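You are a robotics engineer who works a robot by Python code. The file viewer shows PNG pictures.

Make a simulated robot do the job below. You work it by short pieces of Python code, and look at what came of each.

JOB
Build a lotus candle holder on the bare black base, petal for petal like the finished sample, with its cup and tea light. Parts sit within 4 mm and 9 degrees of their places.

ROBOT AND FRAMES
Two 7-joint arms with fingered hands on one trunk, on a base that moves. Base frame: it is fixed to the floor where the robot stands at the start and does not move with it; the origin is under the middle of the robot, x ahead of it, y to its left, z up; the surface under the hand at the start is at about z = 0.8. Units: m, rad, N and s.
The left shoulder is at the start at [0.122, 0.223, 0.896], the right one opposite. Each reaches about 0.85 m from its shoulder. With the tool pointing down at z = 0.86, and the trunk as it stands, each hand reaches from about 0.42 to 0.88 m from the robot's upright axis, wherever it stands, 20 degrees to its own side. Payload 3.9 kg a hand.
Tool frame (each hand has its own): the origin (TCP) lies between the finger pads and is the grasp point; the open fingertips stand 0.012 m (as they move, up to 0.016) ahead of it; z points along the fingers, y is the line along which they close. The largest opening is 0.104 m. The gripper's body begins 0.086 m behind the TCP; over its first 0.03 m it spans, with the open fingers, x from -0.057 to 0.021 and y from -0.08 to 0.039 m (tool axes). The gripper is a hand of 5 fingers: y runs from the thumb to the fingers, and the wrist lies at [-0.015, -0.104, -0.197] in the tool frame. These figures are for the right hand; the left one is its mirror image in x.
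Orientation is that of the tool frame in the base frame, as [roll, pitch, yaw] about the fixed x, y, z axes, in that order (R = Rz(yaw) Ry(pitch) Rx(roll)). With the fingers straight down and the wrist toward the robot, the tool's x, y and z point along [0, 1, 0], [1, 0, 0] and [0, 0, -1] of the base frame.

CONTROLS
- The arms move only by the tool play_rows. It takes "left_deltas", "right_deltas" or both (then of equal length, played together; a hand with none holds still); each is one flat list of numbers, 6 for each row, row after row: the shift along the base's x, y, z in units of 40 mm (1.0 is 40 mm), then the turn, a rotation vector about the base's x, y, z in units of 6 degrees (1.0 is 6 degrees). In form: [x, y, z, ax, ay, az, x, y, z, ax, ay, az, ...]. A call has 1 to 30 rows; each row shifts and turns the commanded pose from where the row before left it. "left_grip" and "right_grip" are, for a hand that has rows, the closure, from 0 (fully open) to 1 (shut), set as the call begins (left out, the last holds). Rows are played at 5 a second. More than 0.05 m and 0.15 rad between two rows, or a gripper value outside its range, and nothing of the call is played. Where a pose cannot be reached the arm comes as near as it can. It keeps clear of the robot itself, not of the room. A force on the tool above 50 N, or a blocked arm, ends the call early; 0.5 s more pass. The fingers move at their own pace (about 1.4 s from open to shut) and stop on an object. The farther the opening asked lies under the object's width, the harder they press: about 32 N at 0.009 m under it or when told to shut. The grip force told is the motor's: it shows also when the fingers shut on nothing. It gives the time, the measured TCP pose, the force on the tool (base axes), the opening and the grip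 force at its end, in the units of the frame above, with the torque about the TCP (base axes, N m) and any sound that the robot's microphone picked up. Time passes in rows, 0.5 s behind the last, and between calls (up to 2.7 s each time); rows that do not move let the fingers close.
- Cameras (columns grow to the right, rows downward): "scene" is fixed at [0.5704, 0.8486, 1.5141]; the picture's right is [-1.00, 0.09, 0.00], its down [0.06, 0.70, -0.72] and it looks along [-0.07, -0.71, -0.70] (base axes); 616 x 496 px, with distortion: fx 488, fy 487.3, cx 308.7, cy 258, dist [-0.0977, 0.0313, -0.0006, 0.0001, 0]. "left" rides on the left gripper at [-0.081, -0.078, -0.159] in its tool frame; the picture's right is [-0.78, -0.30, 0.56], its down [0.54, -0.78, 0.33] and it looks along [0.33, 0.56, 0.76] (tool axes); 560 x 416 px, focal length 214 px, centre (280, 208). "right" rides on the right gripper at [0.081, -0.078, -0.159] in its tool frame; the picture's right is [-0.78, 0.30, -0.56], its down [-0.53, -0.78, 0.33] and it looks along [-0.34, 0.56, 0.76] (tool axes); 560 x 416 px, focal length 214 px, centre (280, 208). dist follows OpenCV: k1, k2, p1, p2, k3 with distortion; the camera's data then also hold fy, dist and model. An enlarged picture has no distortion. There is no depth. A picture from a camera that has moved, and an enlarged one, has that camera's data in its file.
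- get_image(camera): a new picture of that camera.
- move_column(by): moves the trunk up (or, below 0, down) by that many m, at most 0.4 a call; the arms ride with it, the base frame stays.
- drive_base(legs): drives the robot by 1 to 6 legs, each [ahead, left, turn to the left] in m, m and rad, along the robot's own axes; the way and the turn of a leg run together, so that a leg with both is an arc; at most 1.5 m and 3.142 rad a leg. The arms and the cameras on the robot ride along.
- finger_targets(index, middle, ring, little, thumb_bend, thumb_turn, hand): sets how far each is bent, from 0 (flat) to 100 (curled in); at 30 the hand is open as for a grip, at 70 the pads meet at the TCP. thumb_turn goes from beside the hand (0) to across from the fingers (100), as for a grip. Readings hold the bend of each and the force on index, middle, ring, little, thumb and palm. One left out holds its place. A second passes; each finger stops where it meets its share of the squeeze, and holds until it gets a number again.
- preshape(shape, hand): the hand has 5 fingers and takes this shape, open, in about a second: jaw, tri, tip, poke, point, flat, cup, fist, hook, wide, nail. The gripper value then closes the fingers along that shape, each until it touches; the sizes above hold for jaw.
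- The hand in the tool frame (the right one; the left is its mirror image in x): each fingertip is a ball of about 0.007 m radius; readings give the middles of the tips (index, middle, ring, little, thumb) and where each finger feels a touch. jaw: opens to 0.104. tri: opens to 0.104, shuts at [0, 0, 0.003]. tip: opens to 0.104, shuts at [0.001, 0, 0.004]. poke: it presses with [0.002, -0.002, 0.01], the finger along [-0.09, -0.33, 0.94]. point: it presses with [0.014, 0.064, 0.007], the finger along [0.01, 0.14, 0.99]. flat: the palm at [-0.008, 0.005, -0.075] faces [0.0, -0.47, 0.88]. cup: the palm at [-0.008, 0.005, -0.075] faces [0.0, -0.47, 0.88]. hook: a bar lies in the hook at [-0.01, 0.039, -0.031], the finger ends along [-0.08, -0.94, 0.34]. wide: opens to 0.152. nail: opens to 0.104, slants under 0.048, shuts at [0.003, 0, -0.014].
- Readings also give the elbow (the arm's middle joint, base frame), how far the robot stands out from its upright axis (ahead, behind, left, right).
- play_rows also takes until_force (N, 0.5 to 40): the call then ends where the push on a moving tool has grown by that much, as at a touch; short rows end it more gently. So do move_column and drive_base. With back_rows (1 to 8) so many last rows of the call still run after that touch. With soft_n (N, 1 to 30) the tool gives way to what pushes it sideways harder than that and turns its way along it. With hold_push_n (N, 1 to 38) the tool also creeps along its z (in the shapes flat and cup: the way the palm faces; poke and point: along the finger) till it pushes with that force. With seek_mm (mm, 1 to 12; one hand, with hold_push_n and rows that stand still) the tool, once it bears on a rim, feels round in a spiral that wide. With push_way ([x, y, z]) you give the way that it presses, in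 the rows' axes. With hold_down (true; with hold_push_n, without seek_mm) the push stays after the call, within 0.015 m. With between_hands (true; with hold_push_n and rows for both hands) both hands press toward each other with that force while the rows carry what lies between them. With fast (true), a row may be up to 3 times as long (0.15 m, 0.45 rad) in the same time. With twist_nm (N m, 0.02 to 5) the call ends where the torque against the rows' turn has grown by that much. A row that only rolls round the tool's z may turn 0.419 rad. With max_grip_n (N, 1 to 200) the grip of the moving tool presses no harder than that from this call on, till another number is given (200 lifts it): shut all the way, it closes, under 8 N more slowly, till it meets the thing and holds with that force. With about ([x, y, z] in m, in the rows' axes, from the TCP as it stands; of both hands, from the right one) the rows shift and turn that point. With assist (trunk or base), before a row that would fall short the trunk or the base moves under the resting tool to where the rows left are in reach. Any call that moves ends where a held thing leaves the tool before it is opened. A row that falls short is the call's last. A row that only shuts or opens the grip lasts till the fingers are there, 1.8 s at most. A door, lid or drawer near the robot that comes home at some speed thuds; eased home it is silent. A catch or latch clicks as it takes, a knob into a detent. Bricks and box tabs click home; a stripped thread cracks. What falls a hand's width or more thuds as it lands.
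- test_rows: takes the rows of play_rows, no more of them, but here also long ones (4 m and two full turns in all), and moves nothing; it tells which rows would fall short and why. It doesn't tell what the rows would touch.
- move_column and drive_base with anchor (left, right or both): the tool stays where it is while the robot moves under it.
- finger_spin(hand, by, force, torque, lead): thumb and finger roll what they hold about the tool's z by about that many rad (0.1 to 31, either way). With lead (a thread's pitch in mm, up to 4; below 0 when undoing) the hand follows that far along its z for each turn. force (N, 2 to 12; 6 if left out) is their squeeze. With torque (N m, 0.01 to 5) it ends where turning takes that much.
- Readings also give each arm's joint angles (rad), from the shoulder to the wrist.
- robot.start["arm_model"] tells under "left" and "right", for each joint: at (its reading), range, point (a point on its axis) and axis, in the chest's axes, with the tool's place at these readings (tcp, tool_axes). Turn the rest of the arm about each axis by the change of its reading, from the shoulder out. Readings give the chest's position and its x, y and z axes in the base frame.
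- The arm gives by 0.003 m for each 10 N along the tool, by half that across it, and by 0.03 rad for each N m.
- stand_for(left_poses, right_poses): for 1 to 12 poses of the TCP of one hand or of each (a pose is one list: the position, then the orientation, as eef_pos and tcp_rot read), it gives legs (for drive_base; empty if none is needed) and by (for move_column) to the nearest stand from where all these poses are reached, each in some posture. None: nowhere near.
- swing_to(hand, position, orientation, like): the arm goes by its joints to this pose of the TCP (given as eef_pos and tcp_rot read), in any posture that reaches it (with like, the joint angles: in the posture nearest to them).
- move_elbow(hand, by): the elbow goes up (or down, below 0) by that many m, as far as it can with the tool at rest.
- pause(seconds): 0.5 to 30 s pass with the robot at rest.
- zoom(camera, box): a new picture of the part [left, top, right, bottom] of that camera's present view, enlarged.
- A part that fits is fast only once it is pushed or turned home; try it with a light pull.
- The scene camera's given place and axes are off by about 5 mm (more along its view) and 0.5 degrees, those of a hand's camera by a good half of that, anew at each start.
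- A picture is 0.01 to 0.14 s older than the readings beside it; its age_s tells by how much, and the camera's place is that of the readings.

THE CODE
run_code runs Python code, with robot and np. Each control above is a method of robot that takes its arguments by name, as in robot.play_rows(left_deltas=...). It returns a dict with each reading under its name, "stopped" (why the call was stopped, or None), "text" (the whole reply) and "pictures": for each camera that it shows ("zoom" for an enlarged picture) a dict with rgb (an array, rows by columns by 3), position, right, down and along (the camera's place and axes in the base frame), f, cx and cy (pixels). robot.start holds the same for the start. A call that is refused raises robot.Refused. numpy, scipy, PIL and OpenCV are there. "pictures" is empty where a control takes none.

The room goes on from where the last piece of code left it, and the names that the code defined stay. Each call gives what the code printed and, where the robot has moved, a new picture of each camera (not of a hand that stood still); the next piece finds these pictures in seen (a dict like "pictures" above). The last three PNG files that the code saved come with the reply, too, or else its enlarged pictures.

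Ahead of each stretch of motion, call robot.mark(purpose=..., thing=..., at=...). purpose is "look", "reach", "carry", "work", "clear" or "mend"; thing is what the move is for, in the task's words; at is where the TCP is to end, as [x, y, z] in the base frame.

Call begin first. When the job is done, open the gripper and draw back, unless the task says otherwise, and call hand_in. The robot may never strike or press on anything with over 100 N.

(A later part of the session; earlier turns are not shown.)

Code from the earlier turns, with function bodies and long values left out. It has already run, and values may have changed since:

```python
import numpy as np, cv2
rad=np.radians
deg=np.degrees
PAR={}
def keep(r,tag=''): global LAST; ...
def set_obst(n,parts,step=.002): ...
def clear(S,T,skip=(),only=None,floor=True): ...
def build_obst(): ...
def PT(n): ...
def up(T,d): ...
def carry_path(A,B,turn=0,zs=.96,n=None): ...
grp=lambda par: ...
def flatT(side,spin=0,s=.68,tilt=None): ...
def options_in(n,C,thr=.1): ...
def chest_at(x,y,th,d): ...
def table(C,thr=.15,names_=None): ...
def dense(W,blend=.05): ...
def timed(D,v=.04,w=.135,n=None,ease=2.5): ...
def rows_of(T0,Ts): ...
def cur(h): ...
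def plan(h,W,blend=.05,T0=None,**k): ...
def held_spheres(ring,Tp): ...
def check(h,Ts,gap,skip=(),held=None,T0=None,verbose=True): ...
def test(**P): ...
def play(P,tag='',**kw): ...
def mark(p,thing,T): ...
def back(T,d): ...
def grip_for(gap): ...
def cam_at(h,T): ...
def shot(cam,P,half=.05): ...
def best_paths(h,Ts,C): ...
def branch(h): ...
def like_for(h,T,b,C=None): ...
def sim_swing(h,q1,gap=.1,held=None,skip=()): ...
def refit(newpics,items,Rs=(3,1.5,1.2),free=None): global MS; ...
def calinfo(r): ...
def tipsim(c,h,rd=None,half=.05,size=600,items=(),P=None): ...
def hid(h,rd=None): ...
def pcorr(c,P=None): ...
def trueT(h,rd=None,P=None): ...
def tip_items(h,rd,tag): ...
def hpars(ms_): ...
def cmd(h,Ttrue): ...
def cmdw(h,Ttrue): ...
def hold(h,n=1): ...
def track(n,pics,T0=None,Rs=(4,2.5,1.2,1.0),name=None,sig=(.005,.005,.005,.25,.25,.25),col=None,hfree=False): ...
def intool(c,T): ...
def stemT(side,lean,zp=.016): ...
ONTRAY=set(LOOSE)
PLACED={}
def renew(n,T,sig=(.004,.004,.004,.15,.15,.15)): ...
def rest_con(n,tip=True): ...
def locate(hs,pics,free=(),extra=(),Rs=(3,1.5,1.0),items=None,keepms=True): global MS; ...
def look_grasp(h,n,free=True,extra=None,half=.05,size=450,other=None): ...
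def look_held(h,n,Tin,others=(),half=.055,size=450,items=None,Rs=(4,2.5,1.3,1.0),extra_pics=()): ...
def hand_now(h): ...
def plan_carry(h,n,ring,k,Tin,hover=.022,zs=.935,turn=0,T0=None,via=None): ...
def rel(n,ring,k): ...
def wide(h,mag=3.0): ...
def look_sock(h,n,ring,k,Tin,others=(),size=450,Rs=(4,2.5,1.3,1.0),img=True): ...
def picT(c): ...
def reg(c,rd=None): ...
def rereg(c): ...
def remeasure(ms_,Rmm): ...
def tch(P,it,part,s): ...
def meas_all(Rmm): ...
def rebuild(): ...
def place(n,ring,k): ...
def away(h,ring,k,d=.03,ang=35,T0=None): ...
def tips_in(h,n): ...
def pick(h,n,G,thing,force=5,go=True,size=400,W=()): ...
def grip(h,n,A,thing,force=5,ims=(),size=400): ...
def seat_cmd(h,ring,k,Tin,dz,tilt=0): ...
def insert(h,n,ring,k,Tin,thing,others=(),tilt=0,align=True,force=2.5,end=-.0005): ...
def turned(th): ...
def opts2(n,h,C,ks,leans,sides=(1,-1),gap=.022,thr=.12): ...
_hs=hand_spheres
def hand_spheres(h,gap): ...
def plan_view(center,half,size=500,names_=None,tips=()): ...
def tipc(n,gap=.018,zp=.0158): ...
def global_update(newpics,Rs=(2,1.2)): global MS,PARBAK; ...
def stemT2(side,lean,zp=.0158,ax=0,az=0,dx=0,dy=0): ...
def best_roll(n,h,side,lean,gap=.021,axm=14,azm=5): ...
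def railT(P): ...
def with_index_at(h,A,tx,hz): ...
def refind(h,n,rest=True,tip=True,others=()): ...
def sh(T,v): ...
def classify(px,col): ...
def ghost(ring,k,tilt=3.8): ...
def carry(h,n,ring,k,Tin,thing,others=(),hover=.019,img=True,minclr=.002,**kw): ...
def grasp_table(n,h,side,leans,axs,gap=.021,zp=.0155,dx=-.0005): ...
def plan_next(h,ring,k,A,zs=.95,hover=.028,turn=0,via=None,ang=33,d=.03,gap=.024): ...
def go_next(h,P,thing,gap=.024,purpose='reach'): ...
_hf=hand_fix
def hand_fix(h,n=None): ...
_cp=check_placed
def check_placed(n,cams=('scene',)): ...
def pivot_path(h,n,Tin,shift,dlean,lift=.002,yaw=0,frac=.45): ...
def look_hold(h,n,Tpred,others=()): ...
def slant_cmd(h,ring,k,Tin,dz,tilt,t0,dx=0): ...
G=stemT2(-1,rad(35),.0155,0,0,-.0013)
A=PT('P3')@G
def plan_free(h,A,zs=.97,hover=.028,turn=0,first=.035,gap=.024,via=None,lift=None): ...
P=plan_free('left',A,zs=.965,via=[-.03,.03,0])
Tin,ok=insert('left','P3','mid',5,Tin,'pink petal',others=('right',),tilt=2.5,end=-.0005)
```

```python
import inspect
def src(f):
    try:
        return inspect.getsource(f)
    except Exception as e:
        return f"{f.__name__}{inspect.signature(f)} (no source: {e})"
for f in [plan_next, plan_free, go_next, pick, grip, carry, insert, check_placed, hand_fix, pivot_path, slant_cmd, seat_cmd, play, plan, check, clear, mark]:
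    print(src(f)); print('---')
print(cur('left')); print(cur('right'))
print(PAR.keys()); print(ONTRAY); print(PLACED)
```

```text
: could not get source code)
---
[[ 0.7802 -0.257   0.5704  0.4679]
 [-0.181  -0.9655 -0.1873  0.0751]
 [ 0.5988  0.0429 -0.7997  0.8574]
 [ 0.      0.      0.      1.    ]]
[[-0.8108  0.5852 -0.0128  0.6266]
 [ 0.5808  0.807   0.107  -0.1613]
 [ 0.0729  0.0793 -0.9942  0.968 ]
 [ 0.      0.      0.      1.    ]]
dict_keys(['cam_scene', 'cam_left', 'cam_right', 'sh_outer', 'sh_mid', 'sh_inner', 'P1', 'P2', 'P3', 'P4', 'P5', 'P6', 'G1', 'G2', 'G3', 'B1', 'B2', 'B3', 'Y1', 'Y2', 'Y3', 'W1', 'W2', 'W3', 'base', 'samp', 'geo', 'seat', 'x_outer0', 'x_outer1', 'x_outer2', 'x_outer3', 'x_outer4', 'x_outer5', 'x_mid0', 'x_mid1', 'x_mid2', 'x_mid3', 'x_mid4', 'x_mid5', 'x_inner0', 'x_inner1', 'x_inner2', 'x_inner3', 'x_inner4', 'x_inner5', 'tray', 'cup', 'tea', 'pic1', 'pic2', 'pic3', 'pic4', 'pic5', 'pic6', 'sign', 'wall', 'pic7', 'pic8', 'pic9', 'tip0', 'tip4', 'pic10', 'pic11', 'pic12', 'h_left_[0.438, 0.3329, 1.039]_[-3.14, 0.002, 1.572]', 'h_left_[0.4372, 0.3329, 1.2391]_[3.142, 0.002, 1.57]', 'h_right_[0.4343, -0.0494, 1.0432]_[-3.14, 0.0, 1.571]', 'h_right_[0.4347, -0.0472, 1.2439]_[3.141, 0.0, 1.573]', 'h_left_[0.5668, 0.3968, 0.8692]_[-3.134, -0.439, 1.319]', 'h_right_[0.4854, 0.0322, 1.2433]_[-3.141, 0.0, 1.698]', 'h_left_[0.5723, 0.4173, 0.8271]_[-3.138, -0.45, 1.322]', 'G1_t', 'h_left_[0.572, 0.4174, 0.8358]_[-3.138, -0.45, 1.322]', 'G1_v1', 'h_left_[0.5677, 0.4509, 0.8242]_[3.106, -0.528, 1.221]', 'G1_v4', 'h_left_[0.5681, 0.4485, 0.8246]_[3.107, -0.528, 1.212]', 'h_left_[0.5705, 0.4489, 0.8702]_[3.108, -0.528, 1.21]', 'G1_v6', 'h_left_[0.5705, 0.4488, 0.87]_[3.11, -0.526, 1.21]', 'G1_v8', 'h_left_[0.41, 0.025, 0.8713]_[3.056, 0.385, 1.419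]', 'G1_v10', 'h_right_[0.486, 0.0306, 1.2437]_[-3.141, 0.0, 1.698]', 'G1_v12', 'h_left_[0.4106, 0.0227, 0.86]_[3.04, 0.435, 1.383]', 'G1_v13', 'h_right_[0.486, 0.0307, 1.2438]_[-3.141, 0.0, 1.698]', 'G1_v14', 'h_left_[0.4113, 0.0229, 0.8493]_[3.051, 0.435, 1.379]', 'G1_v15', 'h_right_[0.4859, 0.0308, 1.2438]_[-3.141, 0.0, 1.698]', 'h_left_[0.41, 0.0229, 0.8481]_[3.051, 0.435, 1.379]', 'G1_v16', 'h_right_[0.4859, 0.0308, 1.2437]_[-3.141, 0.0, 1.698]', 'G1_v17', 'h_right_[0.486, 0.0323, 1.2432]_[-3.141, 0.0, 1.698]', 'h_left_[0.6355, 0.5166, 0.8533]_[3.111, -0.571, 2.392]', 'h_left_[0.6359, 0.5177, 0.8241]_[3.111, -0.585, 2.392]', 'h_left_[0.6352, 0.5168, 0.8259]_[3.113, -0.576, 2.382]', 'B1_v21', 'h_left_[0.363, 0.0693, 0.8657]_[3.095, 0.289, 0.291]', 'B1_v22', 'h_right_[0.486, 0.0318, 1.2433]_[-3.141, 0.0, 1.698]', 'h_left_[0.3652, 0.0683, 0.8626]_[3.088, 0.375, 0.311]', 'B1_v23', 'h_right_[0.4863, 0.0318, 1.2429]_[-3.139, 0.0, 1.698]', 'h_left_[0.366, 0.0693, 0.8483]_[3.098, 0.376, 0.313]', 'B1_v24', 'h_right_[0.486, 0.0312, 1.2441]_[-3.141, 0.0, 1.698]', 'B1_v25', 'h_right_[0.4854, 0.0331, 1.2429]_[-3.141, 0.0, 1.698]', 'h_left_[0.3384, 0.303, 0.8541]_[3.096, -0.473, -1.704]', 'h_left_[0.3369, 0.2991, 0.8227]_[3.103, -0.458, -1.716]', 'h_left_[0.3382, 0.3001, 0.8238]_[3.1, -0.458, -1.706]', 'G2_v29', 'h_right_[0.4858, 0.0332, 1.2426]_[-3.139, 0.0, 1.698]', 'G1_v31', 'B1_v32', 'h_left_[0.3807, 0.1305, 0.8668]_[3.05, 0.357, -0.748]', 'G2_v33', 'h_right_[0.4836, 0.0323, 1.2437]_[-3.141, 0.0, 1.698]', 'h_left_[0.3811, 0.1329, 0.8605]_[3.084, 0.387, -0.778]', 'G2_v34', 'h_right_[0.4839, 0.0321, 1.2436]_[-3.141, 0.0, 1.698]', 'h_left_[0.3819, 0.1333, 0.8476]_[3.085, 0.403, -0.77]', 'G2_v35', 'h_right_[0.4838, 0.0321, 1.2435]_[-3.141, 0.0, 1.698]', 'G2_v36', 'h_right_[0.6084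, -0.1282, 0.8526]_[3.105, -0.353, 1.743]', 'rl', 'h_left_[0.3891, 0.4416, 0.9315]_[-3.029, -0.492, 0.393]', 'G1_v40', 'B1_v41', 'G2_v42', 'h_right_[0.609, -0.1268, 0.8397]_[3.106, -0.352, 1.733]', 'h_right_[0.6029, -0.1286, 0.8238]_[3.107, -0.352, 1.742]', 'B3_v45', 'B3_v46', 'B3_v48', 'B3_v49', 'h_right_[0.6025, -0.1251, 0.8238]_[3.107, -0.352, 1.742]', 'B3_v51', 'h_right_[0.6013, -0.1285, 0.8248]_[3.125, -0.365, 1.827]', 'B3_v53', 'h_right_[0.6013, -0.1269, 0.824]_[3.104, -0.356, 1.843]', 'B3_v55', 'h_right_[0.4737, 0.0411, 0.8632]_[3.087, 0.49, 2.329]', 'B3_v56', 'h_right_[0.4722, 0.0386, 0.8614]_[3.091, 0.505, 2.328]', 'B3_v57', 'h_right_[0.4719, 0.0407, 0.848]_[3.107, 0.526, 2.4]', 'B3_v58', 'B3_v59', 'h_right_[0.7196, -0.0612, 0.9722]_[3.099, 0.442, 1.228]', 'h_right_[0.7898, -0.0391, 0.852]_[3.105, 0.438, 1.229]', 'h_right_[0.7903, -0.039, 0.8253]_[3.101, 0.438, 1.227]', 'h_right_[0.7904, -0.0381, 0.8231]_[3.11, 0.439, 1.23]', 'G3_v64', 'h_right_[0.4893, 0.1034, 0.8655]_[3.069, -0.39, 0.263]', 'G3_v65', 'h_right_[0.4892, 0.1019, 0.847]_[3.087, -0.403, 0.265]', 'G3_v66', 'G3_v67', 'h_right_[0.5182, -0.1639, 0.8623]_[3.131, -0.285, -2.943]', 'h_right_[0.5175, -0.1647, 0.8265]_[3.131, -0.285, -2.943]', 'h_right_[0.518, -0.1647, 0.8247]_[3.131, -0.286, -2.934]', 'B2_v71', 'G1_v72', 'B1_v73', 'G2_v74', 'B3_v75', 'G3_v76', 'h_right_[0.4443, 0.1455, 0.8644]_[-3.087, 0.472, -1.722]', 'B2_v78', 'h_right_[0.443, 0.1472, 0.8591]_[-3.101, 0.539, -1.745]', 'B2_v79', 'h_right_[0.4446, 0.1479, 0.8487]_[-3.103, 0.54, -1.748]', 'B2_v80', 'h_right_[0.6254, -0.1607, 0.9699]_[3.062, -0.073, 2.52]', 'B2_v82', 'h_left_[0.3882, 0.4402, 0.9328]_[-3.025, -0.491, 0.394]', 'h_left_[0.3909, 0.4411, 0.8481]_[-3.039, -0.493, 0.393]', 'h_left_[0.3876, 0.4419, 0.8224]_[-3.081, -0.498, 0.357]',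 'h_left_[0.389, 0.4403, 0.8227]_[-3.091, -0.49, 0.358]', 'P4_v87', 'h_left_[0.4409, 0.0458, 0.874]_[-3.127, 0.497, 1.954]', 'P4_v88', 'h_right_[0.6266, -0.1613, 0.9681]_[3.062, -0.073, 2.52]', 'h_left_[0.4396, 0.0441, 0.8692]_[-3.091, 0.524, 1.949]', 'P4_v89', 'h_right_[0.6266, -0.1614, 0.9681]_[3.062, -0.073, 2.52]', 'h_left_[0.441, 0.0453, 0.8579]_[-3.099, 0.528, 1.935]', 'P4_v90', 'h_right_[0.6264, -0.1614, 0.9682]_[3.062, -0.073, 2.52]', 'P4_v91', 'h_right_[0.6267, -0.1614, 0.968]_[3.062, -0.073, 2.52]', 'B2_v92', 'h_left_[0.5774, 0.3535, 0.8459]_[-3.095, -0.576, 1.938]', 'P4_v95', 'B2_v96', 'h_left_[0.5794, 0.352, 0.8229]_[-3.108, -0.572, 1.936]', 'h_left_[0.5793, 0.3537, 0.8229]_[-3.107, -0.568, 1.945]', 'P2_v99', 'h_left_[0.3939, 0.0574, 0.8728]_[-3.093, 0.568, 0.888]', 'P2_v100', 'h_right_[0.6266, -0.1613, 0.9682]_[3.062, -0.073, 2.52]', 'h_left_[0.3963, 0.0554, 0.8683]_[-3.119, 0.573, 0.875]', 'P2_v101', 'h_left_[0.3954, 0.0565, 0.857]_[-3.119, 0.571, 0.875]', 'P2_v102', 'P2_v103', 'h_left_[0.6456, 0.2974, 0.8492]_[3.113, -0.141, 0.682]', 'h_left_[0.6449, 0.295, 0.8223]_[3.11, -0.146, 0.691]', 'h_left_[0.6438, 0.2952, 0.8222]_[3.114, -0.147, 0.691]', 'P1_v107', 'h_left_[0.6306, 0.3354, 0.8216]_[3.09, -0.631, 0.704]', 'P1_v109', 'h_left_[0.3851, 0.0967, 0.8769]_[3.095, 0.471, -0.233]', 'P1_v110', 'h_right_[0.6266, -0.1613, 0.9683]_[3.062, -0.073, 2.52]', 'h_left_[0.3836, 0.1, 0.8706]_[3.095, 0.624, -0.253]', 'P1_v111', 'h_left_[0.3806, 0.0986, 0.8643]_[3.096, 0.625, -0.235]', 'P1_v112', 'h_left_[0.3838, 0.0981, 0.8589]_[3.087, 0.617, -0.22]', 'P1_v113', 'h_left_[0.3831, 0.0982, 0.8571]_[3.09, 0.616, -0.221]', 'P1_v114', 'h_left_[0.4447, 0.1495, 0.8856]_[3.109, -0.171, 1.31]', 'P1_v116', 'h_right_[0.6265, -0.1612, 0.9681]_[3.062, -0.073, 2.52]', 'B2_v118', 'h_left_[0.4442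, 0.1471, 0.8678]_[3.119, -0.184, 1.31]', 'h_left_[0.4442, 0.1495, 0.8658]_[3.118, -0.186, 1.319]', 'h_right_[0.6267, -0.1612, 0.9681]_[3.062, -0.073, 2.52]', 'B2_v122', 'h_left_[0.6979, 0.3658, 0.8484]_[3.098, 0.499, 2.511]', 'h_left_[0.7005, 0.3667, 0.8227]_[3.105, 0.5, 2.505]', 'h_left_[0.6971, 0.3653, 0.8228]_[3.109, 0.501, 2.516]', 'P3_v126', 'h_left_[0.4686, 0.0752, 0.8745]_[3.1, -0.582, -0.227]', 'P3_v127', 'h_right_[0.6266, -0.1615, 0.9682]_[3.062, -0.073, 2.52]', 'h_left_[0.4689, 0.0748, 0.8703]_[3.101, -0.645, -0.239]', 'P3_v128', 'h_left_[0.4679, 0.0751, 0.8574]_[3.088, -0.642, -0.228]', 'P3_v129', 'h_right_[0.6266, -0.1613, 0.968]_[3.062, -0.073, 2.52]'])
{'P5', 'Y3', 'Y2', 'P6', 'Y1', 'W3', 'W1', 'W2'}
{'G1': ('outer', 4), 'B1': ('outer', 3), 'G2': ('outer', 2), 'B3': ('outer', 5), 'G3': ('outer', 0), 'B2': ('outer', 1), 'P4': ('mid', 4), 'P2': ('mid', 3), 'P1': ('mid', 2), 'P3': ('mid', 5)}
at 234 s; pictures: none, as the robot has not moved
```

```python
import types
fs=[(k,v) for k,v in list(globals().items()) if isinstance(v,types.FunctionType) and v.__globals__ is globals()]
import sys,dis
print(sys.version)
import collections
ops=collections.Counter()
def walk(co):
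    for i in dis.get_instructions(co): ops[i.opname]+=1
    for c in co.co_consts:
        if hasattr(c,'co_code'): walk(c)
for k,v in fs: walk(v.__code__)
print(sorted(ops))
```

```text
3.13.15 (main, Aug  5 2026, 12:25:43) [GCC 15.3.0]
['BINARY_OP', 'BINARY_SLICE', 'BINARY_SUBSCR', 'BUILD_LIST', 'BUILD_MAP', 'BUILD_SET', 'BUILD_SLICE', 'BUILD_STRING', 'BUILD_TUPLE', 'CALL', 'CALL_FUNCTION_EX', 'CALL_INTRINSIC_1', 'CALL_KW', 'CHECK_EXC_MATCH', 'COMPARE_OP', 'CONTAINS_OP', 'CONVERT_VALUE', 'COPY', 'COPY_FREE_VARS', 'DELETE_FAST', 'DICT_MERGE', 'END_FOR', 'EXTENDED_ARG', 'FORMAT_SIMPLE', 'FOR_ITER', 'GET_ITER', 'IS_OP', 'JUMP_BACKWARD', 'JUMP_FORWARD', 'LIST_APPEND', 'LIST_EXTEND', 'LOAD_ATTR', 'LOAD_CONST', 'LOAD_DEREF', 'LOAD_FAST', 'LOAD_FAST_AND_CLEAR', 'LOAD_FAST_CHECK', 'LOAD_FAST_LOAD_FAST', 'LOAD_GLOBAL', 'MAKE_CELL', 'MAKE_FUNCTION', 'MAP_ADD', 'NOP', 'POP_EXCEPT', 'POP_JUMP_IF_FALSE', 'POP_JUMP_IF_NONE', 'POP_JUMP_IF_NOT_NONE', 'POP_JUMP_IF_TRUE', 'POP_TOP', 'PUSH_EXC_INFO', 'PUSH_NULL', 'RERAISE', 'RESUME', 'RETURN_CONST', 'RETURN_GENERATOR', 'RETURN_VALUE', 'SET_ADD', 'SET_FUNCTION_ATTRIBUTE', 'STORE_DEREF', 'STORE_FAST', 'STORE_FAST_LOAD_FAST', 'STORE_FAST_STORE_FAST', 'STORE_GLOBAL', 'STORE_SUBSCR', 'SWAP', 'TO_BOOL', 'UNARY_INVERT', 'UNARY_NEGATIVE', 'UNPACK_SEQUENCE', 'YIELD_VALUE']
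at 234 s; pictures: none, as the robot has not moved
```

```python
def decompile(fn,ind=''):
    co=fn if hasattr(fn,'co_code') else fn.__code__
    out=[];st=[]
    ins=list(dis.get_instructions(co))
    tg={i.argval for i in ins if 'JUMP' in i.opname or i.opname=='FOR_ITER'}
    def pop():
        return st.pop() if st else '?'
    def popn(n):
        r=[pop() for _ in range(n)][::-1]; return r
    def emit(s): out.append(s)
    sub=[]
    for i in ins:
        o=i.opname;a=i.argval
        if i.offset in tg: emit(f'L{i.offset}:')
        if o in('RESUME','NOP','EXTENDED_ARG','MAKE_CELL','COPY_FREE_VARS','TO_BOOL','GET_ITER','END_FOR','RETURN_GENERATOR','CALL_INTRINSIC_1','CONVERT_VALUE','FORMAT_SIMPLE','MAKE_FUNCTION'): continue
        if o=='RERAISE': break
        if o=='LOAD_CONST':
            if hasattr(a,'co_code'): st.append('<'+decompile(a)+'>')
            else: st.append(repr(a))
        elif o in('LOAD_FAST','LOAD_DEREF','LOAD_FAST_CHECK'): st.append(a)
        elif o=='LOAD_FAST_AND_CLEAR': st.append('~')
        elif o=='LOAD_FAST_LOAD_FAST': st+=list(a)
        elif o=='LOAD_GLOBAL':
            st.append(a)
            if i.arg&1: st.append('NULL')
        elif o=='LOAD_ATTR':
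            st.append(pop()+'.'+a)
            if i.arg&1: st.append('NULL')
        elif o=='PUSH_NULL': st.append('NULL')
        elif o in('STORE_FAST','STORE_DEREF','STORE_GLOBAL'):
            v=pop()
            if v!='~': emit(f'{a}={v}')
        elif o=='STORE_FAST_STORE_FAST':
            for x in a:
                v=pop()
                if v!='~': emit(f'{x}={v}')
        elif o=='STORE_FAST_LOAD_FAST':
            emit(f'{a[0]}={pop()}'); st.append(a[1])
        elif o=='STORE_SUBSCR':
            k=pop();c=pop();v=pop();emit(f'{c}[{k}]={v}')
        elif o=='BINARY_OP':
            b=pop();x=pop();st.append(f'({x}{i.argrepr}{b})')
        elif o=='COMPARE_OP':
            b=pop();x=pop();st.append(f'({x}{a}{b})')
        elif o=='CONTAINS_OP':
            b=pop();x=pop();st.append(f"({x} {'not in' if a else 'in'} {b})")
        elif o=='IS_OP':
            b=pop();x=pop();st.append(f"({x} {'is not' if a else 'is'} {b})")
        elif o=='BINARY_SUBSCR':
            b=pop();x=pop();st.append(f'{x}[{b}]')
        elif o=='BINARY_SLICE':
            e=pop();s=pop();x=pop();st.append(f"{x}[{s}:{e}]".replace('None',''))
        elif o=='BUILD_SLICE': st.append(':'.join(popn(a)).replace('None',''))
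        elif o in('BUILD_LIST','BUILD_SET'): st.append('['+','.join(popn(a))+']')
        elif o=='BUILD_TUPLE': st.append('('+','.join(popn(a))+')')
        elif o=='BUILD_STRING': st.append('f"'+''.join(popn(a))+'"')
        elif o=='BUILD_MAP':
            x=popn(2*a); st.append('{'+','.join(f'{x[j]}:{x[j+1]}' for j in range(0,len(x),2))+'}')
        elif o in('LIST_EXTEND','DICT_MERGE'):
            v=pop(); b=pop(); st.append(v if b in('[]','{}') else b+'+*'+v)
        elif o in('LIST_APPEND','SET_ADD'): emit('yield '+pop())
        elif o=='MAP_ADD': v=pop();k=pop();emit(f'yield {k}:{v}')
        elif o=='YIELD_VALUE': emit('yield '+pop()); st.append('~')
        elif o in('CALL','CALL_KW'):
            kw=eval(pop()) if o=='CALL_KW' else ()
            args=popn(a); s=pop(); f_=pop()
            if s!='NULL': args=[s]+args
            if kw: args=args[:-len(kw)]+[f'{k}={v}' for k,v in zip(kw,args[-len(kw):])]
            st.append(f_+'('+','.join(args)+')')
        elif o=='CALL_FUNCTION_EX':
            kw=pop() if a&1 else ''; ar=pop(); pop(); st.append(f'{pop()}(*{ar},**{kw})')
        elif o=='POP_TOP':
            v=pop()
            if '(' in v and not v.startswith('iter'): emit(v)
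        elif o=='RETURN_VALUE': emit('return '+pop())
        elif o=='RETURN_CONST': emit('return '+repr(a))
        elif o.startswith('POP_JUMP'): emit(f"if {pop()} {o[12:]} goto L{a}")
        elif o in('JUMP_FORWARD','JUMP_BACKWARD'): emit(f'goto L{a}')
        elif o=='FOR_ITER':
            it=st[-1] if st else '?'; st.append('next('+it+')')
        elif o=='UNPACK_SEQUENCE':
            v=pop(); st+=[(v+'[0]' if j==0 else f'..[{j}]') for j in range(a)][::-1]
        elif o=='UNARY_NEGATIVE': st.append('-'+pop())
        elif o=='UNARY_INVERT': st.append('~'+pop())
        elif o=='COPY': st.append(st[-a] if len(st)>=a else '?')
        elif o=='SWAP':
            if len(st)>=a: st[-1],st[-a]=st[-a],st[-1]
        elif o=='SET_FUNCTION_ATTRIBUTE': f_=pop();pop();st.append(f_)
        else: emit(o)
    return '; '.join(out)
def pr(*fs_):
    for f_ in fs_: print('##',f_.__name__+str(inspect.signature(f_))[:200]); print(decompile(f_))
pr(plan_next,plan_free,go_next,away,pick,grip,carry,plan_carry,insert,seat_cmd,slant_cmd,play,plan,check,mark)
```

```text
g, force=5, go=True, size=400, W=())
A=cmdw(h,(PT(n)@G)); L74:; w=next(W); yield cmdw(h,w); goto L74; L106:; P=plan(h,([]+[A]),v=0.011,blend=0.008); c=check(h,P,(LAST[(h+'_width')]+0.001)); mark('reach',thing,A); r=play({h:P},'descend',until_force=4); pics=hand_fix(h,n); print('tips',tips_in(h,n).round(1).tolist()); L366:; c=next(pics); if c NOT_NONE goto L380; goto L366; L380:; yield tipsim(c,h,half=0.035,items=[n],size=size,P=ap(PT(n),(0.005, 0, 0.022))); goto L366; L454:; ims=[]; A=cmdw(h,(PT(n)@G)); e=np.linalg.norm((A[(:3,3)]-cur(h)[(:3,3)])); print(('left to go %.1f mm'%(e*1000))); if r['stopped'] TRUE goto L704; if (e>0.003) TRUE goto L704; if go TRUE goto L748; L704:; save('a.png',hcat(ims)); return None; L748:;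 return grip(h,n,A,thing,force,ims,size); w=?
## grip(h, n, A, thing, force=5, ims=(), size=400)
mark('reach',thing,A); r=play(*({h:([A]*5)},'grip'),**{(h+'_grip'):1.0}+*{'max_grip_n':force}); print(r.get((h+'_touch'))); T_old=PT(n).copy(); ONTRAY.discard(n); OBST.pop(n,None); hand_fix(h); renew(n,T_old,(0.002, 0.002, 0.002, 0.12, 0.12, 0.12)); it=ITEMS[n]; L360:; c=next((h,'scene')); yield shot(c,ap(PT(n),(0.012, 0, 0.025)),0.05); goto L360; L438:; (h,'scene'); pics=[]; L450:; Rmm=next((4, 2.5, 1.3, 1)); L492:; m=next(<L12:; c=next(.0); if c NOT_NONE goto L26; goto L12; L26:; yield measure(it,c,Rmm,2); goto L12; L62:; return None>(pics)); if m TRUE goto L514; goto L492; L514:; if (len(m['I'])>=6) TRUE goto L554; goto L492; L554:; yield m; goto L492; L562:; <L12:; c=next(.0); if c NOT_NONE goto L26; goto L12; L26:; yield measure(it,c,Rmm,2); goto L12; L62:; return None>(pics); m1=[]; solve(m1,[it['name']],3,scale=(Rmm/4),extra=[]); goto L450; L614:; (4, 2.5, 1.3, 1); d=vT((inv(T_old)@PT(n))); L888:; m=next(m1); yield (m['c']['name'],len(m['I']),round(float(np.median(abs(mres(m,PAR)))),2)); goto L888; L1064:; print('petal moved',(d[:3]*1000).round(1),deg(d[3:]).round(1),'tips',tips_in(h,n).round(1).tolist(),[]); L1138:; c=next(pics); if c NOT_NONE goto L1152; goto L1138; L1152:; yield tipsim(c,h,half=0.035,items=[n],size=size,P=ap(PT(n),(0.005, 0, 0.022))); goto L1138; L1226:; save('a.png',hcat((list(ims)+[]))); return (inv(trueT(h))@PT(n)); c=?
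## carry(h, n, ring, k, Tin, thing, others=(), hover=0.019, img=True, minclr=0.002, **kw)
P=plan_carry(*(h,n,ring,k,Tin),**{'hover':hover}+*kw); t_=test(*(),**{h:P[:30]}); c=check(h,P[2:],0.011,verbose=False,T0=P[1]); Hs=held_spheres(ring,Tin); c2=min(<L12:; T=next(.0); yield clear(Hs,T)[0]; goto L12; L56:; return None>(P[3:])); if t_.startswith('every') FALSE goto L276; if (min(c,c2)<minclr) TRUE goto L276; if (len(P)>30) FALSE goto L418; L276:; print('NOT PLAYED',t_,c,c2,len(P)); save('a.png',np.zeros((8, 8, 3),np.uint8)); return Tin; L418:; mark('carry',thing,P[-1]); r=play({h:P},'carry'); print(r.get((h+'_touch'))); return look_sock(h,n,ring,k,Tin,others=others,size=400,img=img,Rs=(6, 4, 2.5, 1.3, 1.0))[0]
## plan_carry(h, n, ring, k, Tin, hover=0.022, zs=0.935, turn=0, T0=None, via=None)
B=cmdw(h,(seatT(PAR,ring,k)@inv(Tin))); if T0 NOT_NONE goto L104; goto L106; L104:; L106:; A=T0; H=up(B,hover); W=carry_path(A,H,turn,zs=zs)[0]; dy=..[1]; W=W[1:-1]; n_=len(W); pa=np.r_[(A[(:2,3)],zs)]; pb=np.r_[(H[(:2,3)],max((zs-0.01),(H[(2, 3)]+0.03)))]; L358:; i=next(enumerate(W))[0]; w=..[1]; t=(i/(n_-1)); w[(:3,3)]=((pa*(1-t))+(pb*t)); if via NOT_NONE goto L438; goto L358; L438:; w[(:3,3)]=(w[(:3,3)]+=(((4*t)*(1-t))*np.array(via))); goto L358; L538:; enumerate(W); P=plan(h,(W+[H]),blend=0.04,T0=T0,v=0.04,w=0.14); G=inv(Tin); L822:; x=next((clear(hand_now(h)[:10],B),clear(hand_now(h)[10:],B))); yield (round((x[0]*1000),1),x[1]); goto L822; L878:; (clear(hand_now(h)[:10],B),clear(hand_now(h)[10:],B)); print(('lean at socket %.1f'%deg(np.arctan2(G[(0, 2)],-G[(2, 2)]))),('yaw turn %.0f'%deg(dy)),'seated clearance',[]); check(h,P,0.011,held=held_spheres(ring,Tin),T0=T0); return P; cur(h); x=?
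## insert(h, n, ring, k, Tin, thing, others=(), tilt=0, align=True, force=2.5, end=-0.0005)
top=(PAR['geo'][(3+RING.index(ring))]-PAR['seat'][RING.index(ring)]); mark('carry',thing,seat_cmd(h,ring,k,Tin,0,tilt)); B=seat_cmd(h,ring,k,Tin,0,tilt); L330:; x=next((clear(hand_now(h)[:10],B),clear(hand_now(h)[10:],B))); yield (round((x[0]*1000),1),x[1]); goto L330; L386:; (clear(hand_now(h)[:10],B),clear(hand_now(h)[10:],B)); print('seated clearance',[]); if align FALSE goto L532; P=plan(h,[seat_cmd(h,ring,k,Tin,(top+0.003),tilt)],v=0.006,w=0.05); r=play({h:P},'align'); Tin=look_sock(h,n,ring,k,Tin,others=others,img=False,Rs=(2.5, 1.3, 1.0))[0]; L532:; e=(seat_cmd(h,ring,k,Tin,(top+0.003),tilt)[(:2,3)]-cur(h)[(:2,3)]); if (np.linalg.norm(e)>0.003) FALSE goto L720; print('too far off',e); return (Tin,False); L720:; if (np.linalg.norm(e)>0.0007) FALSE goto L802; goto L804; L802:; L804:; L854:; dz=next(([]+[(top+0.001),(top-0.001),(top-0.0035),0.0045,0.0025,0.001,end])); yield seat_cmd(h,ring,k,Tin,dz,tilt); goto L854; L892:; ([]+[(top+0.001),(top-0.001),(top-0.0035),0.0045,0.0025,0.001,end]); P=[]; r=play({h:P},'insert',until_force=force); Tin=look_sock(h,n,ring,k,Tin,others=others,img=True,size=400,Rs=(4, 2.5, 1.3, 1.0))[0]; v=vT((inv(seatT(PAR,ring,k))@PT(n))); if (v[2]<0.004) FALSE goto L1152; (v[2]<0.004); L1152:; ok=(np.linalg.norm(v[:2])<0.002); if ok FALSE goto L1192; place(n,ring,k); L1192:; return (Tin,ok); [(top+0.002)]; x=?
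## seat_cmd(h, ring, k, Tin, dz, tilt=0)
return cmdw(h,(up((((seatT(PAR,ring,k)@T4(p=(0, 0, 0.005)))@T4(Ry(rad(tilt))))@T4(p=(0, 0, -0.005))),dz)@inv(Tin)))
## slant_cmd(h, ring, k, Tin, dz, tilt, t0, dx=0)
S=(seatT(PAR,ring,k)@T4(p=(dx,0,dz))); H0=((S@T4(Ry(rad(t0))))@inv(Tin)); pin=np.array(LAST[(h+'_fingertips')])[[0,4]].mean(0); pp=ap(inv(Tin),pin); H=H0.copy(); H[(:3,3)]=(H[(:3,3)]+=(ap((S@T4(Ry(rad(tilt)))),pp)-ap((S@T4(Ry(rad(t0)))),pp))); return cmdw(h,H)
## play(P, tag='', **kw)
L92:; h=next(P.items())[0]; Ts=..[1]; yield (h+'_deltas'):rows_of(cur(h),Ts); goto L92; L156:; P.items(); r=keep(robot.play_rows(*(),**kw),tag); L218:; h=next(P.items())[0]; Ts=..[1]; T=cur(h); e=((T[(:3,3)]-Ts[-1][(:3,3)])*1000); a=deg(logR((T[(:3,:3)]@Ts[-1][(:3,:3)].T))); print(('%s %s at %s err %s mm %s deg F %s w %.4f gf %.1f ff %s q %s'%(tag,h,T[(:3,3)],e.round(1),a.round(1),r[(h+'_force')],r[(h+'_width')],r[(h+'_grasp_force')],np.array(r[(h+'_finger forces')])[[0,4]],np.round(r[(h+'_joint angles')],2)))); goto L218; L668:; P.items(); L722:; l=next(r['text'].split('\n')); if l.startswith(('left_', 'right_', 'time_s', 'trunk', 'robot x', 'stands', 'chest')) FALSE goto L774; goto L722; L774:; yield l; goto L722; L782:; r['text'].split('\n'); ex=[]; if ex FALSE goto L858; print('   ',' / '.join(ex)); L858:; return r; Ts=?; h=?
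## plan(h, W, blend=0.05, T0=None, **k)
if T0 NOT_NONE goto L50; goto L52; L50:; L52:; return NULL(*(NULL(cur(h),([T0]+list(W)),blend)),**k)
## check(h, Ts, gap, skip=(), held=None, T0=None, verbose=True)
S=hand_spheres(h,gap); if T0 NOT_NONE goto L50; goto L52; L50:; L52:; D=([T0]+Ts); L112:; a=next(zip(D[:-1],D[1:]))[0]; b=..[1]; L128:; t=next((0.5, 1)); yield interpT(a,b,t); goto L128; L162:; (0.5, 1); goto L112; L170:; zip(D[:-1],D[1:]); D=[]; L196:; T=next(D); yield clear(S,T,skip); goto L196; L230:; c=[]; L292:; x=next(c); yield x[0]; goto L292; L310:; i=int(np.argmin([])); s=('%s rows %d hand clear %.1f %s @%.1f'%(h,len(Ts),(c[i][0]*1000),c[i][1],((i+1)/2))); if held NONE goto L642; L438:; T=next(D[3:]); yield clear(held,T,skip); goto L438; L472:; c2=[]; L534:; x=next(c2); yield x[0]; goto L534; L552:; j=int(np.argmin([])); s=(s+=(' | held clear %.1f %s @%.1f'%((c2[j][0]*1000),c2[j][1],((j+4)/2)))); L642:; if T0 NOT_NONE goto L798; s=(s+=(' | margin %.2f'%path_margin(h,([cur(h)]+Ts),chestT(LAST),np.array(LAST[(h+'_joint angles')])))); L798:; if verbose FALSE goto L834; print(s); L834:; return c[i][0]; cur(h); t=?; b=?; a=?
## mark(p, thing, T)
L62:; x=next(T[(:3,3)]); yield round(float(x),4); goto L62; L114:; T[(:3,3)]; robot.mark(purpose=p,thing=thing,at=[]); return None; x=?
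at 234 s; pictures: none, as the robot has not moved
```

```python
pr(clear,hand_spheres,_hs,hand_now,held_spheres,set_obst,build_obst,hand_fix,_hf,tips_in,trueT,cmdw,cmd,stemT,stemT2,flatT,options_in,pivot_path,look_hold,look_held,look_sock,refind,rel,check_placed,_cp,place,grip_for,grasp_table,best_paths,like_for,keep,shot,wide)
```

```text
; L80:; goto L12; L88:; return None>(known); m0=[]; L636:; c=next(((h)+tuple(others))); yield hid(c); goto L636; L668:; ((h)+tuple(others)); solve(m0,[],2,scale=(Rmm/4),extra=[]); goto L466; L698:; (2.5, 1.5, 1.0); it=ITEMS[n]; L742:; x=next(PLACED); if (x!=n) TRUE goto L762; goto L742; L762:; yield x; goto L742; L770:; it['occ']=[]; L790:; Rmm=next(Rs); L832:; m=next(<L12:; c=next(.0); if c NOT_NONE goto L26; goto L12; L26:; yield measure(it,c,Rmm,2); goto L12; L62:; return None>(pics)); if m TRUE goto L854; goto L832; L854:; if (len(m['I'])>=6) TRUE goto L894; goto L832; L894:; yield m; goto L832; L902:; <L12:; c=next(.0); if c NOT_NONE goto L26; goto L12; L26:; yield measure(it,c,Rmm,2); goto L12; L62:; return None>(pics); m1=[]; r=solve(m1,[it['name']],3,scale=(Rmm/4),extra=[]); goto L790; L954:; L986:; c=next(W); yield (c['name'],sum(<L12:; m=next(.0); if (m['c'] is c) TRUE goto L36; goto L12; L36:; yield len(m['I']); goto L12; L72:; return None>(m0)),(PAR[c['pid']][:3]*1000).round(1).tolist()); goto L986; L1140:; L1164:; m=next(m1); yield (m['c']['name'],len(m['I']),round(float(np.median(abs(mres(m,PAR)))),2)); goto L1164; L1340:; print('hands',[],'petal',[],'sd',(r[2][it['name']][:3]*1000).round(2)); Tn=(inv(trueT(h))@PT(n)); d=vT((inv(Tin)@Tn)); tp=ap(inv(Tn),np.array(LAST[(h+'_fingertips')])[[0,4]]); print('in-hand change',(d[:3]*1000).round(1),deg(d[3:]).round(1),'tips in petal',(tp*1000).round(1).tolist()); rel(n,ring,k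); if img FALSE goto L1978; L1906:; c=next(pics); if c NOT_NONE goto L1920; goto L1906; L1920:; yield tipsim(c,h,half=0.05,items=[n,('s_%s%d'%(ring,k))],size=size,P=Pc); goto L1906; L1960:; goto L2048; L1978:; L2048:; NULL('a.png',hcat([]),np.zeros((8, 8, 3),np.uint8)); return (Tn,pics,m1); c=?
## refind(h, n, rest=True, tip=True, others=())
ONTRAY.discard(n); hand_fix(h); ONTRAY.add(n); T_old=PT(n).copy(); renew(n,T_old,(0.004, 0.004, 0.004, 0.12, 0.12, 0.12)); it=ITEMS[n]; L246:; c=next(((h,'scene')+tuple(others))); yield shot(c,ap(PT(n),(0.012, 0, 0.025)),0.05); goto L246; L324:; ((h,'scene')+tuple(others)); pics=[]; L336:; Rmm=next((6, 4, 2.5, 1.3, 1)); L378:; m=next(<L12:; c=next(.0); if c NOT_NONE goto L26; goto L12; L26:; yield measure(it,c,Rmm,2); goto L12; L62:; return None>(pics)); if m TRUE goto L400; goto L378; L400:; if (len(m['I'])>=6) TRUE goto L440; goto L378; L440:; yield m; goto L378; L448:; <L12:; c=next(.0); if c NOT_NONE goto L26; goto L12; L26:; yield measure(it,c,Rmm,2); goto L12; L62:; return None>(pics); m1=[]; if rest FALSE goto L526; goto L528; L526:; L528:; NULL(m1,[it['name']],3,(Rmm/4),scale=[rest_con(n,tip)],extra=[]); goto L336; L538:; d=vT((inv(T_old)@PT(n))); L814:; m=next(m1); yield (m['c']['name'],len(m['I']),round(float(np.median(abs(mres(m,PAR)))),2)); goto L814; L990:; print(n,'moved',(d[:3]*1000).round(1),deg(d[3:]).round(1),'tips',tips_in(h,n).round(1).tolist(),[]); set_obst(n,it['fn'](PAR)); L1094:; c=next(pics); if c NOT_NONE goto L1108; goto L1094; L1108:; yield tipsim(c,h,half=0.04,items=[n],size=400,P=ap(PT(n),(0.005, 0, 0.022))); goto L1094; L1182:; save('a.png',hcat([])); return None; (6, 4, 2.5, 1.3, 1); c=?
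## rel(n, ring, k)
d=(inv(seatT(PAR,ring,k))@PT(n)); v=vT(d); print(f"n' vs seat: pos (out,side,up) '(v[:3]*1000).round(2)' mm rot 'deg(v[3:]).round(1)' deg'"); return v
## check_placed(n, cams=('scene',))
L6:; c=next(cams); if (c!='scene') TRUE goto L28; goto L6; L28:; if (hid(c) not in FIXED) TRUE goto L70; goto L6; L70:; hand_fix(c); goto L6; L96:; return _cp(n,cams)
## check_placed(n, cams=('scene',), img=False)
ring=PLACED[n][0]; k=..[1]; renew(n,PT(n),(0.001, 0.001, 0.002, 0.06, 0.08, 0.06)); it=ITEMS[n]; L112:; x=next(PLACED); if (x!=n) TRUE goto L132; goto L112; L132:; yield x; goto L112; L140:; it['occ']=[]; L170:; c=next(cams); yield shot(c,ap(PT(n),(0.015, 0, 0.03)),0.055); goto L170; L248:; pics=[]; L260:; Rmm=next((4, 2.5, 1.3, 1)); L302:; m=next(<L12:; c=next(.0); if c NOT_NONE goto L26; goto L12; L26:; yield measure(it,c,Rmm,2); goto L12; L62:; return None>(pics)); if m TRUE goto L324; goto L302; L324:; if (len(m['I'])>=6) TRUE goto L364; goto L302; L364:; yield m; goto L302; L372:; <L12:; c=next(.0); if c NOT_NONE goto L26; goto L12; L26:; yield measure(it,c,Rmm,2); goto L12; L62:; return None>(pics); m1=[]; r=solve(m1,[it['name']],3,scale=(Rmm/4),extra=[]); goto L260; L424:; (4, 2.5, 1.3, 1); L454:; m=next(m1); yield (m['c']['name'],len(m['I']),round(float(np.median(abs(mres(m,PAR)))),2)); goto L454; L630:; print('seated',[],end=' '); rel(n,ring,k); set_obst(n,it['fn'](PAR),0.0015); L736:; c=next(pics); if c NOT_NONE goto L750; goto L736; L750:; yield show(c,[n],m1,size=400); goto L736; L778:; return []; x=?
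## place(n, ring, k)
PLACED[n]=(ring,k); set_obst(n,ITEMS[n]['fn'](PAR),0.0015); return None
## grip_for(gap)
return float(np.clip((1-(gap/0.104)),0,1))
## grasp_table(n, h, side, leans, axs, gap=0.021, zp=0.0155, dx=-0.0005)
S=hand_spheres(h,gap); L34:; lean=next(leans); s=('lean %d'%lean); L54:; ax=next(axs); A=(PT(n)@stemT2(side,rad(lean),zp,rad(ax),0,dx)); c=min(<L12:; d=next(.0); yield clear(S,up(A,d),skip=(n),floor=False); goto L12; L72:; return None>((0, 0.012, 0.025))); s=(s+=(' | ax %d: %.1f %s fl %.1f own %.1f'%(ax,(c[0]*1000),c[1][:4],(((ap(A,S[(:10,:3)])[(:,2)]-S[(:10,3)]).min()-PAR['tray'][0])*1000),(min(<L12:; d=next(.0); yield clear(S,up(A,d),only=(n),floor=False)[0]; goto L12; L78:; return None>((0, 0.004, 0.008)))*1000)))); goto L54; L430:; print(s); goto L34; L460:; return None
## best_paths(h, Ts, C)
L18:; T=next(Ts); yield aik(h,T,C); goto L18; L52:; data=[]; if any(<L10:; d=next(.0); yield (d is None); goto L10; L30:; return None>(data)) FALSE goto L110; return []; L110:; cost=<return np.where((mg>0),np.exp((-8*np.minimum(mg,0.8))),(50-(100*mg)))>; val=cost(data[0][1]); bp=[]; L190:; i=next(range(1,len(Ts))); Q=data[i][0]; Qp=data[(i-1)][0]; cand=[]; L256:; s=next(range(-2,3)); d=np.abs((np.roll(Qp,s,1)-Q)).max(-1); cand.append((np.roll(val,s,1)+np.where((d<0.9),((0.02*d)*d),1000.0))); goto L256; L522:; range(-2,3); cand=np.array(cand); bp.append((cand.argmin(0)-2)); val=(cand.min(0)+cost(data[i][1])); goto L190; L704:; range(1,len(Ts)); out=[]; L734:; b=next(range(4)); j=val[b].argmin(); js=[j]; L800:; s=next(bp[::-1]); j=((j-s[(b,j)])%72); js.append(j); goto L800; L868:; js=js[::-1]; L954:; d=next(zip(data,js))[0]; j=..[1]; yield d[0][(b,j)]; goto L954; L988:; zip(data,js); q=np.array([]); m=min(<L12:; d=next(.0)[0]; j=..[1]; yield d[1][(b,j)]; goto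 L12; L50:; return None>(zip(data,js))); if (val[b].min()<900) TRUE goto L1120; goto L734; L1120:; if (m>0) TRUE goto L1136; goto L734; L1136:; L1268:; d=next(zip(data,js))[0]; j=..[1]; yield d[2][j]; goto L1268; L1298:; zip(data,js); out.append((round(float(m),2),b,q,np.array([]))); goto L734; L1334:; range(4); return sorted(out,key=<return -x[0]>); T=?
## like_for(h, T, b, C=None)
if C NOT_NONE goto L50; goto L52; L50:; L52:; Q=NULL(h,T,chestT(LAST),C)[0]; mg=..[1]; _=..[2]; j=mg[b].argmax(); return (Q[(b,j)],mg[(b,j)])
## keep(r, tag='')
LAST=r; L80:; k=next(r.items())[0]; v=..[1]; if (k not in ('pictures', 'text')) TRUE goto L106; goto L80; L106:; yield k:v; goto L80; L114:; r.items(); LOG.append((tag,{})); if r['stopped'] FALSE goto L186; print('STOPPED',tag,r['stopped']); L186:; return r; v=?; k=?
## shot(cam, P, half=0.05)
if (cam=='scene') FALSE goto L36; goto L76; L36:; L76:; c=NULL(SCN,cam_at(cam,cur(cam))); P=np.asarray(P,float); if (((P-c['position'])@c['along'])<0.04) FALSE goto L174; return None; L174:; uv=proj(c,(P+(half*Rot.random(60,random_state=0).apply((1, 0, 0))))); if (cam=='scene') FALSE goto L292; goto L294; L292:; L294:; W=(560, 416)[0]; H=..[1]; lo=np.maximum(uv.min(0),0); hi=np.minimum(uv.max(0),[W,H]); if ((hi-lo).min()<8) FALSE goto L496; return None; L496:; if (max(((hi-lo)/[W,H]))<0.3125) FALSE goto L542; goto L544; L542:; L544:; mag=4.0; return reg(mosaic(cam,[lo[0],lo[1],hi[0],hi[1]],mag))
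## wide(h, mag=3.0)
return reg(mosaic(h,(0, 0, 560, 416),mag))
at 234 s; pictures: none, as the robot has not moved
```

```python
pr(plan_next,plan_free,go_next,away,carry_path,timed,dense,rows_of,pivot_path,stemT,stemT2,flatT)
```

```text
## plan_next(h, ring, k, A, zs=0.95, hover=0.028, turn=0, via=None, ang=33, d=0.03, gap=0.024)
L24:; x=next(PLACED); if (PLACED[x]==(ring,k)) TRUE goto L62; goto L24; L62:; yield x; goto L24; L70:; n=[][0]; off=ap((inv(PT(n))@trueT(h)),(0, -0.0012, 0.0035))[1]; lat=(-off*PT(n)[(:3,1)]); T0=cur(h); T0[(:3,3)]=(T0[(:3,3)]+=((lat*0.6)+(0, 0, 0.0005))); Tc=cur(h); Tc[(:3,3)]=(Tc[(:3,3)]+=(lat+(0, 0, 0.0012))); T1=away(h,ring,k,d,ang,Tc); H=up(A,hover); W=carry_path(T1,H,turn,zs=zs)[0]; dy=..[1]; W=W[1:-1]; n_=len(W); pa=np.r_[(T1[(:2,3)],max((zs-0.01),(T1[(2, 3)]+0.02)))]; pb=np.r_[(H[(:2,3)],max((zs-0.01),H[(2, 3)]))]; L672:; i=next(enumerate(W))[0]; w=..[1]; t=(i/(n_-1)); w[(:3,3)]=(((pa*(1-t))+(pb*t))+[0,0,((0.04*t)*(1-t))]); if via NOT_NONE goto L782; goto L672; L782:; w[(:3,3)]=(w[(:3,3)]+=(((4*t)*(1-t))*np.array(via))); goto L672; L882:; enumerate(W); P=([cur(h),T0]+plan(h,(([T1]+W)+[H]),blend=([0.012]+([0.04]*n_)),v=0.042,w=0.145,T0=Tc)); D=(trueT(h)[(:3,3)]-cur(h)[(:3,3)]); L1062:; T=next(P); yield T4(T[(:3,:3)],(T[(:3,3)]+D)); goto L1062; L1134:; Pt=[]; L1214:; t=next((0.3, 0.6, 1)); yield interpT(Pt[1],Pt[2],t); goto L1214; L1262:; (0.3, 0.6, 1); L1300:; T=next((([Pt[1]]+[])+Pt[3:5])); L1370:; x=next(PLACED); yield x; goto L1370; L1382:; yield round((clear(hand_spheres(h,gap),T,only=[])[0]*1000),1); goto L1300; L1422:; (([Pt[1]]+[])+Pt[3:5]); print(('yaw turn %.0f centring %.1f mm'%(deg(dy),(off*1000))),'first rows',[]); check(h,P[3:],gap,T0=P[2]); return P; x=?
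## plan_free(h, A, zs=0.97, hover=0.028, turn=0, first=0.035, gap=0.024, via=None, lift=None)
if lift NOT_NONE goto L50; goto L52; L50:; L52:; T1=lift; H=up(A,hover); W=carry_path(T1,H,turn,zs=zs)[0]; dy=..[1]; W=W[1:-1]; n_=len(W); pa=np.r_[(T1[(:2,3)],max((zs-0.01),(T1[(2, 3)]+0.01)))]; pb=np.r_[(H[(:2,3)],max((zs-0.01),H[(2, 3)]))]; L336:; i=next(enumerate(W))[0]; w=..[1]; t=(i/(n_-1)); w[(:3,3)]=(((pa*(1-t))+(pb*t))+[0,0,((0.04*t)*(1-t))]); if via NOT_NONE goto L446; goto L336; L446:; w[(:3,3)]=(w[(:3,3)]+=(((4*t)*(1-t))*np.array(via))); goto L336; L546:; enumerate(W); P=plan(h,(([T1]+W)+[H]),blend=([0.015]+([0.04]*n_)),v=0.042,w=0.145); print(('yaw turn %.0f'%deg(dy))); check(h,P[1:],gap,T0=P[0]); return P
## go_next(h, P, thing, gap=0.024, purpose='reach')
t_=test(*(),**{h:P[:30]}); if t_.startswith('every') TRUE goto L102; print('NOT PLAYED',t_); return False; L102:; mark(purpose,thing,P[:30][-1]); play(*({h:P[:30]},'release+go'),**{(h+'_grip'):grip_for(gap)}); if (len(P)>30) FALSE goto L262; play({h:P[30:]},'go on'); L262:; return True
## away(h, ring, k, d=0.03, ang=35, T0=None)
S=seatT(PAR,ring,k); v=((-S[(:3,0)]*np.sin(rad(ang)))+(S[(:3,2)]*np.cos(rad(ang)))); if T0 NOT_NONE goto L222; goto L224; L222:; L224:; T=T0.copy(); T[(:3,3)]=(T[(:3,3)]+=(d*v)); return T
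## carry_path(A, B, turn=0, zs=0.96, n=None)
ya=np.arctan2(A[(1, 1)],A[(0, 1)]); yb=np.arctan2(B[(1, 1)],B[(0, 1)]); dy=(((((yb-ya)+np.pi)%(2*np.pi))-np.pi)+((turn*2)*np.pi)); Ra=(Rz(-ya)@A[(:3,:3)]); Rb=(Rz(-yb)@B[(:3,:3)]); rv=logR((Rb@Ra.T)); if n TRUE goto L504; L504:; n=max(4,(int((abs(dy)/0.3))+1)); out=[A]; L564:; t=next(np.linspace(0,1,(n+1))); p=((A[(:3,3)]*(1-t))+(B[(:3,3)]*t)); if (0<t) FALSE goto L654; if (t<1) FALSE goto L662; goto L658; L654:; np.linspace(0,1,(n+1)); goto L662; L658:; goto L676; L662:; L676:; p[2]=(p[2]+0.04); out.append(T4(((Rz((ya+(dy*t)))@Rot.from_rotvec((rv*t)).as_matrix())@Ra),p)); goto L564; L852:; return ((out+[B]),dy)
## timed(D, v=0.04, w=0.135, n=None, ease=2.5)
L114:; a=next(zip(D[:-1],D[1:]))[0]; b=..[1]; yield max((np.linalg.norm((b[(:3,3)]-a[(:3,3)]))/v),(np.linalg.norm(logR((b[(:3,:3)]@a[(:3,:3)].T)))/w),1e-09); goto L114; L396:; zip(D[:-1],D[1:]); s=np.r_[(0,np.cumsum([]))]; prof=<return np.minimum(1,(np.minimum((np.arange(n)+0.8),(np.arange(n)[::-1]+0.6))/ease))>; if n NOT_NONE goto L572; n=1; if (prof(n).sum()<s[-1]) FALSE goto L572; L502:; n=(n+=1); if (prof(n).sum()<s[-1]) FALSE goto L572; goto L502; L572:; u=np.cumsum(prof(n)); u=(u*=(s[-1]/u[-1])); out=[]; L660:; x=next(u); i=min((np.searchsorted(s,x,'right')-1),(len(D)-2)); out.append(interpT(D[i],D[(i+1)],min(1,((x-s[i])/(s[(i+1)]-s[i]))))); goto L660; L888:; return out; b=?; a=?
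## dense(W, blend=0.05)
L16:; w=next(W); yield np.array(w); goto L16; L68:; W=[]; L124:; a=next(zip(W[:-1],W[1:]))[0]; b=..[1]; yield max(np.linalg.norm((b[(:3,3)]-a[(:3,3)])),(0.3*np.linalg.norm(logR((b[(:3,:3)]@a[(:3,:3)].T)))),1e-09); goto L124; L400:; zip(W[:-1],W[1:]); L=[]; if np.isscalar(blend) FALSE goto L528; goto L570; L528:; L570:; bl=np.r_[(0,blend,0)]; out=[]; start=W[0]; L624:; i=next(range(len(L))); if (i<(len(L)-1)) FALSE goto L906; if (i==0) FALSE goto L712; goto L714; L712:; L714:; if (i==(len(L)-2)) FALSE goto L770; goto L772; L770:; L772:; r=bl[(i+1)](L[i],(0.8*0.5),L[(i+1)],(0.8*0.5)); a=interpT(W[i],W[(i+1)],(1-(r/L[i]))); b=interpT(W[(i+1)],W[(i+2)],(r/L[(i+1)])); goto L916; L906:; a=W[-1]; L916:; L1020:; t=next(np.linspace(0,1,max(2,int((L[i]/0.004))),endpoint=False)); yield interpT(start,a,t); goto L1020; L1054:; np.linspace(0,1,max(2,int((L[i]/0.004))),endpoint=False); out=(out+=[]); if (i<(len(L)-1)) TRUE goto L1108; goto L624; L1108:; L1164:; t=next(np.linspace(0,1,14,endpoint=False)); yield interpT(interpT(a,W[(i+1)],t),interpT(W[(i+1)],b,t),t); goto L1164; L1264:; np.linspace(0,1,14,endpoint=False); out=(out+=[]); start=b; goto L624; L1288:; return (out+[W[-1]]); range(len(L)); w=(np.ones(len(W))*blend)
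## rows_of(T0, Ts)
R=[]; L10:; T=next(Ts); R=(R+=(list(((T[(:3,3)]-T0[(:3,3)])/0.04))+list((logR((T[(:3,:3)]@T0[(:3,:3)].T))/rad(6))))); T0=T; goto L10; L218:; L236:; x=next(R); yield round(float(x),5); goto L236; L288:; return []; x=?
## pivot_path(h, n, Tin, shift, dlean, lift=0.002, yaw=0, frac=0.45)
T0=cur(h); Tt=trueT(h); c=ap(T0,np.array(LAST[(h+'_fingertips')])[[0,4]].mean(0)); axis=PT(n)[(:3,1)].copy(); axis[2]=0; axis=(axis/=np.linalg.norm(axis)); at=<R=(Rz((yaw*s))@Rot.from_rotvec((axis*a)).as_matrix()); return (((T4(p=((c+(np.array(shift)*s))+[0,0,l]))@T4(R))@T4(p=-c))@T0)>; W=[at(0,0,(lift+0.001)),at((frac+0.25),(dlean*0.05),(lift+0.001)),at(1,(dlean*0.4),lift),at(1,dlean,lift)]; return plan(h,W,blend=(0.002, 0.01, 0.01),v=0.012,w=0.075)
## stemT(side, lean, zp=0.016)
z=np.array([np.sin(lean),0,-np.cos(lean)]); y=np.array([0,side,0.0]); x=np.cross(y,z); return (T4(np.c_[(x,y,z)],(0,0,zp))@inv(PINCH))
## stemT2(side, lean, zp=0.0158, ax=0, az=0, dx=0, dy=0)
return ((T4((Rx(ax)@Rz(az)),(dx,dy,zp))@T4(p=(0,0,-zp)))@stemT(side,lean,zp))
## flatT(side, spin=0, s=0.68, tilt=None)
sh=PAR['sh_inner']; a=sh[3]; d=np.array([np.sin(a),0,np.cos(a)]); n=np.array([np.cos(a),0,-np.sin(a)]); c=((np.array([0,0,sh[2]])+((s*sh[4])*d))-((((2*sh[5])*s)*(1-s))*n)); z=-d; y=(side*n); R=(np.c_[(np.cross(y,z),y,z)]@Ry(spin)); return T4(R,(c-(R[(:,2)]*0.0035)))
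at 234 s; pictures: none, as the robot has not moved
```

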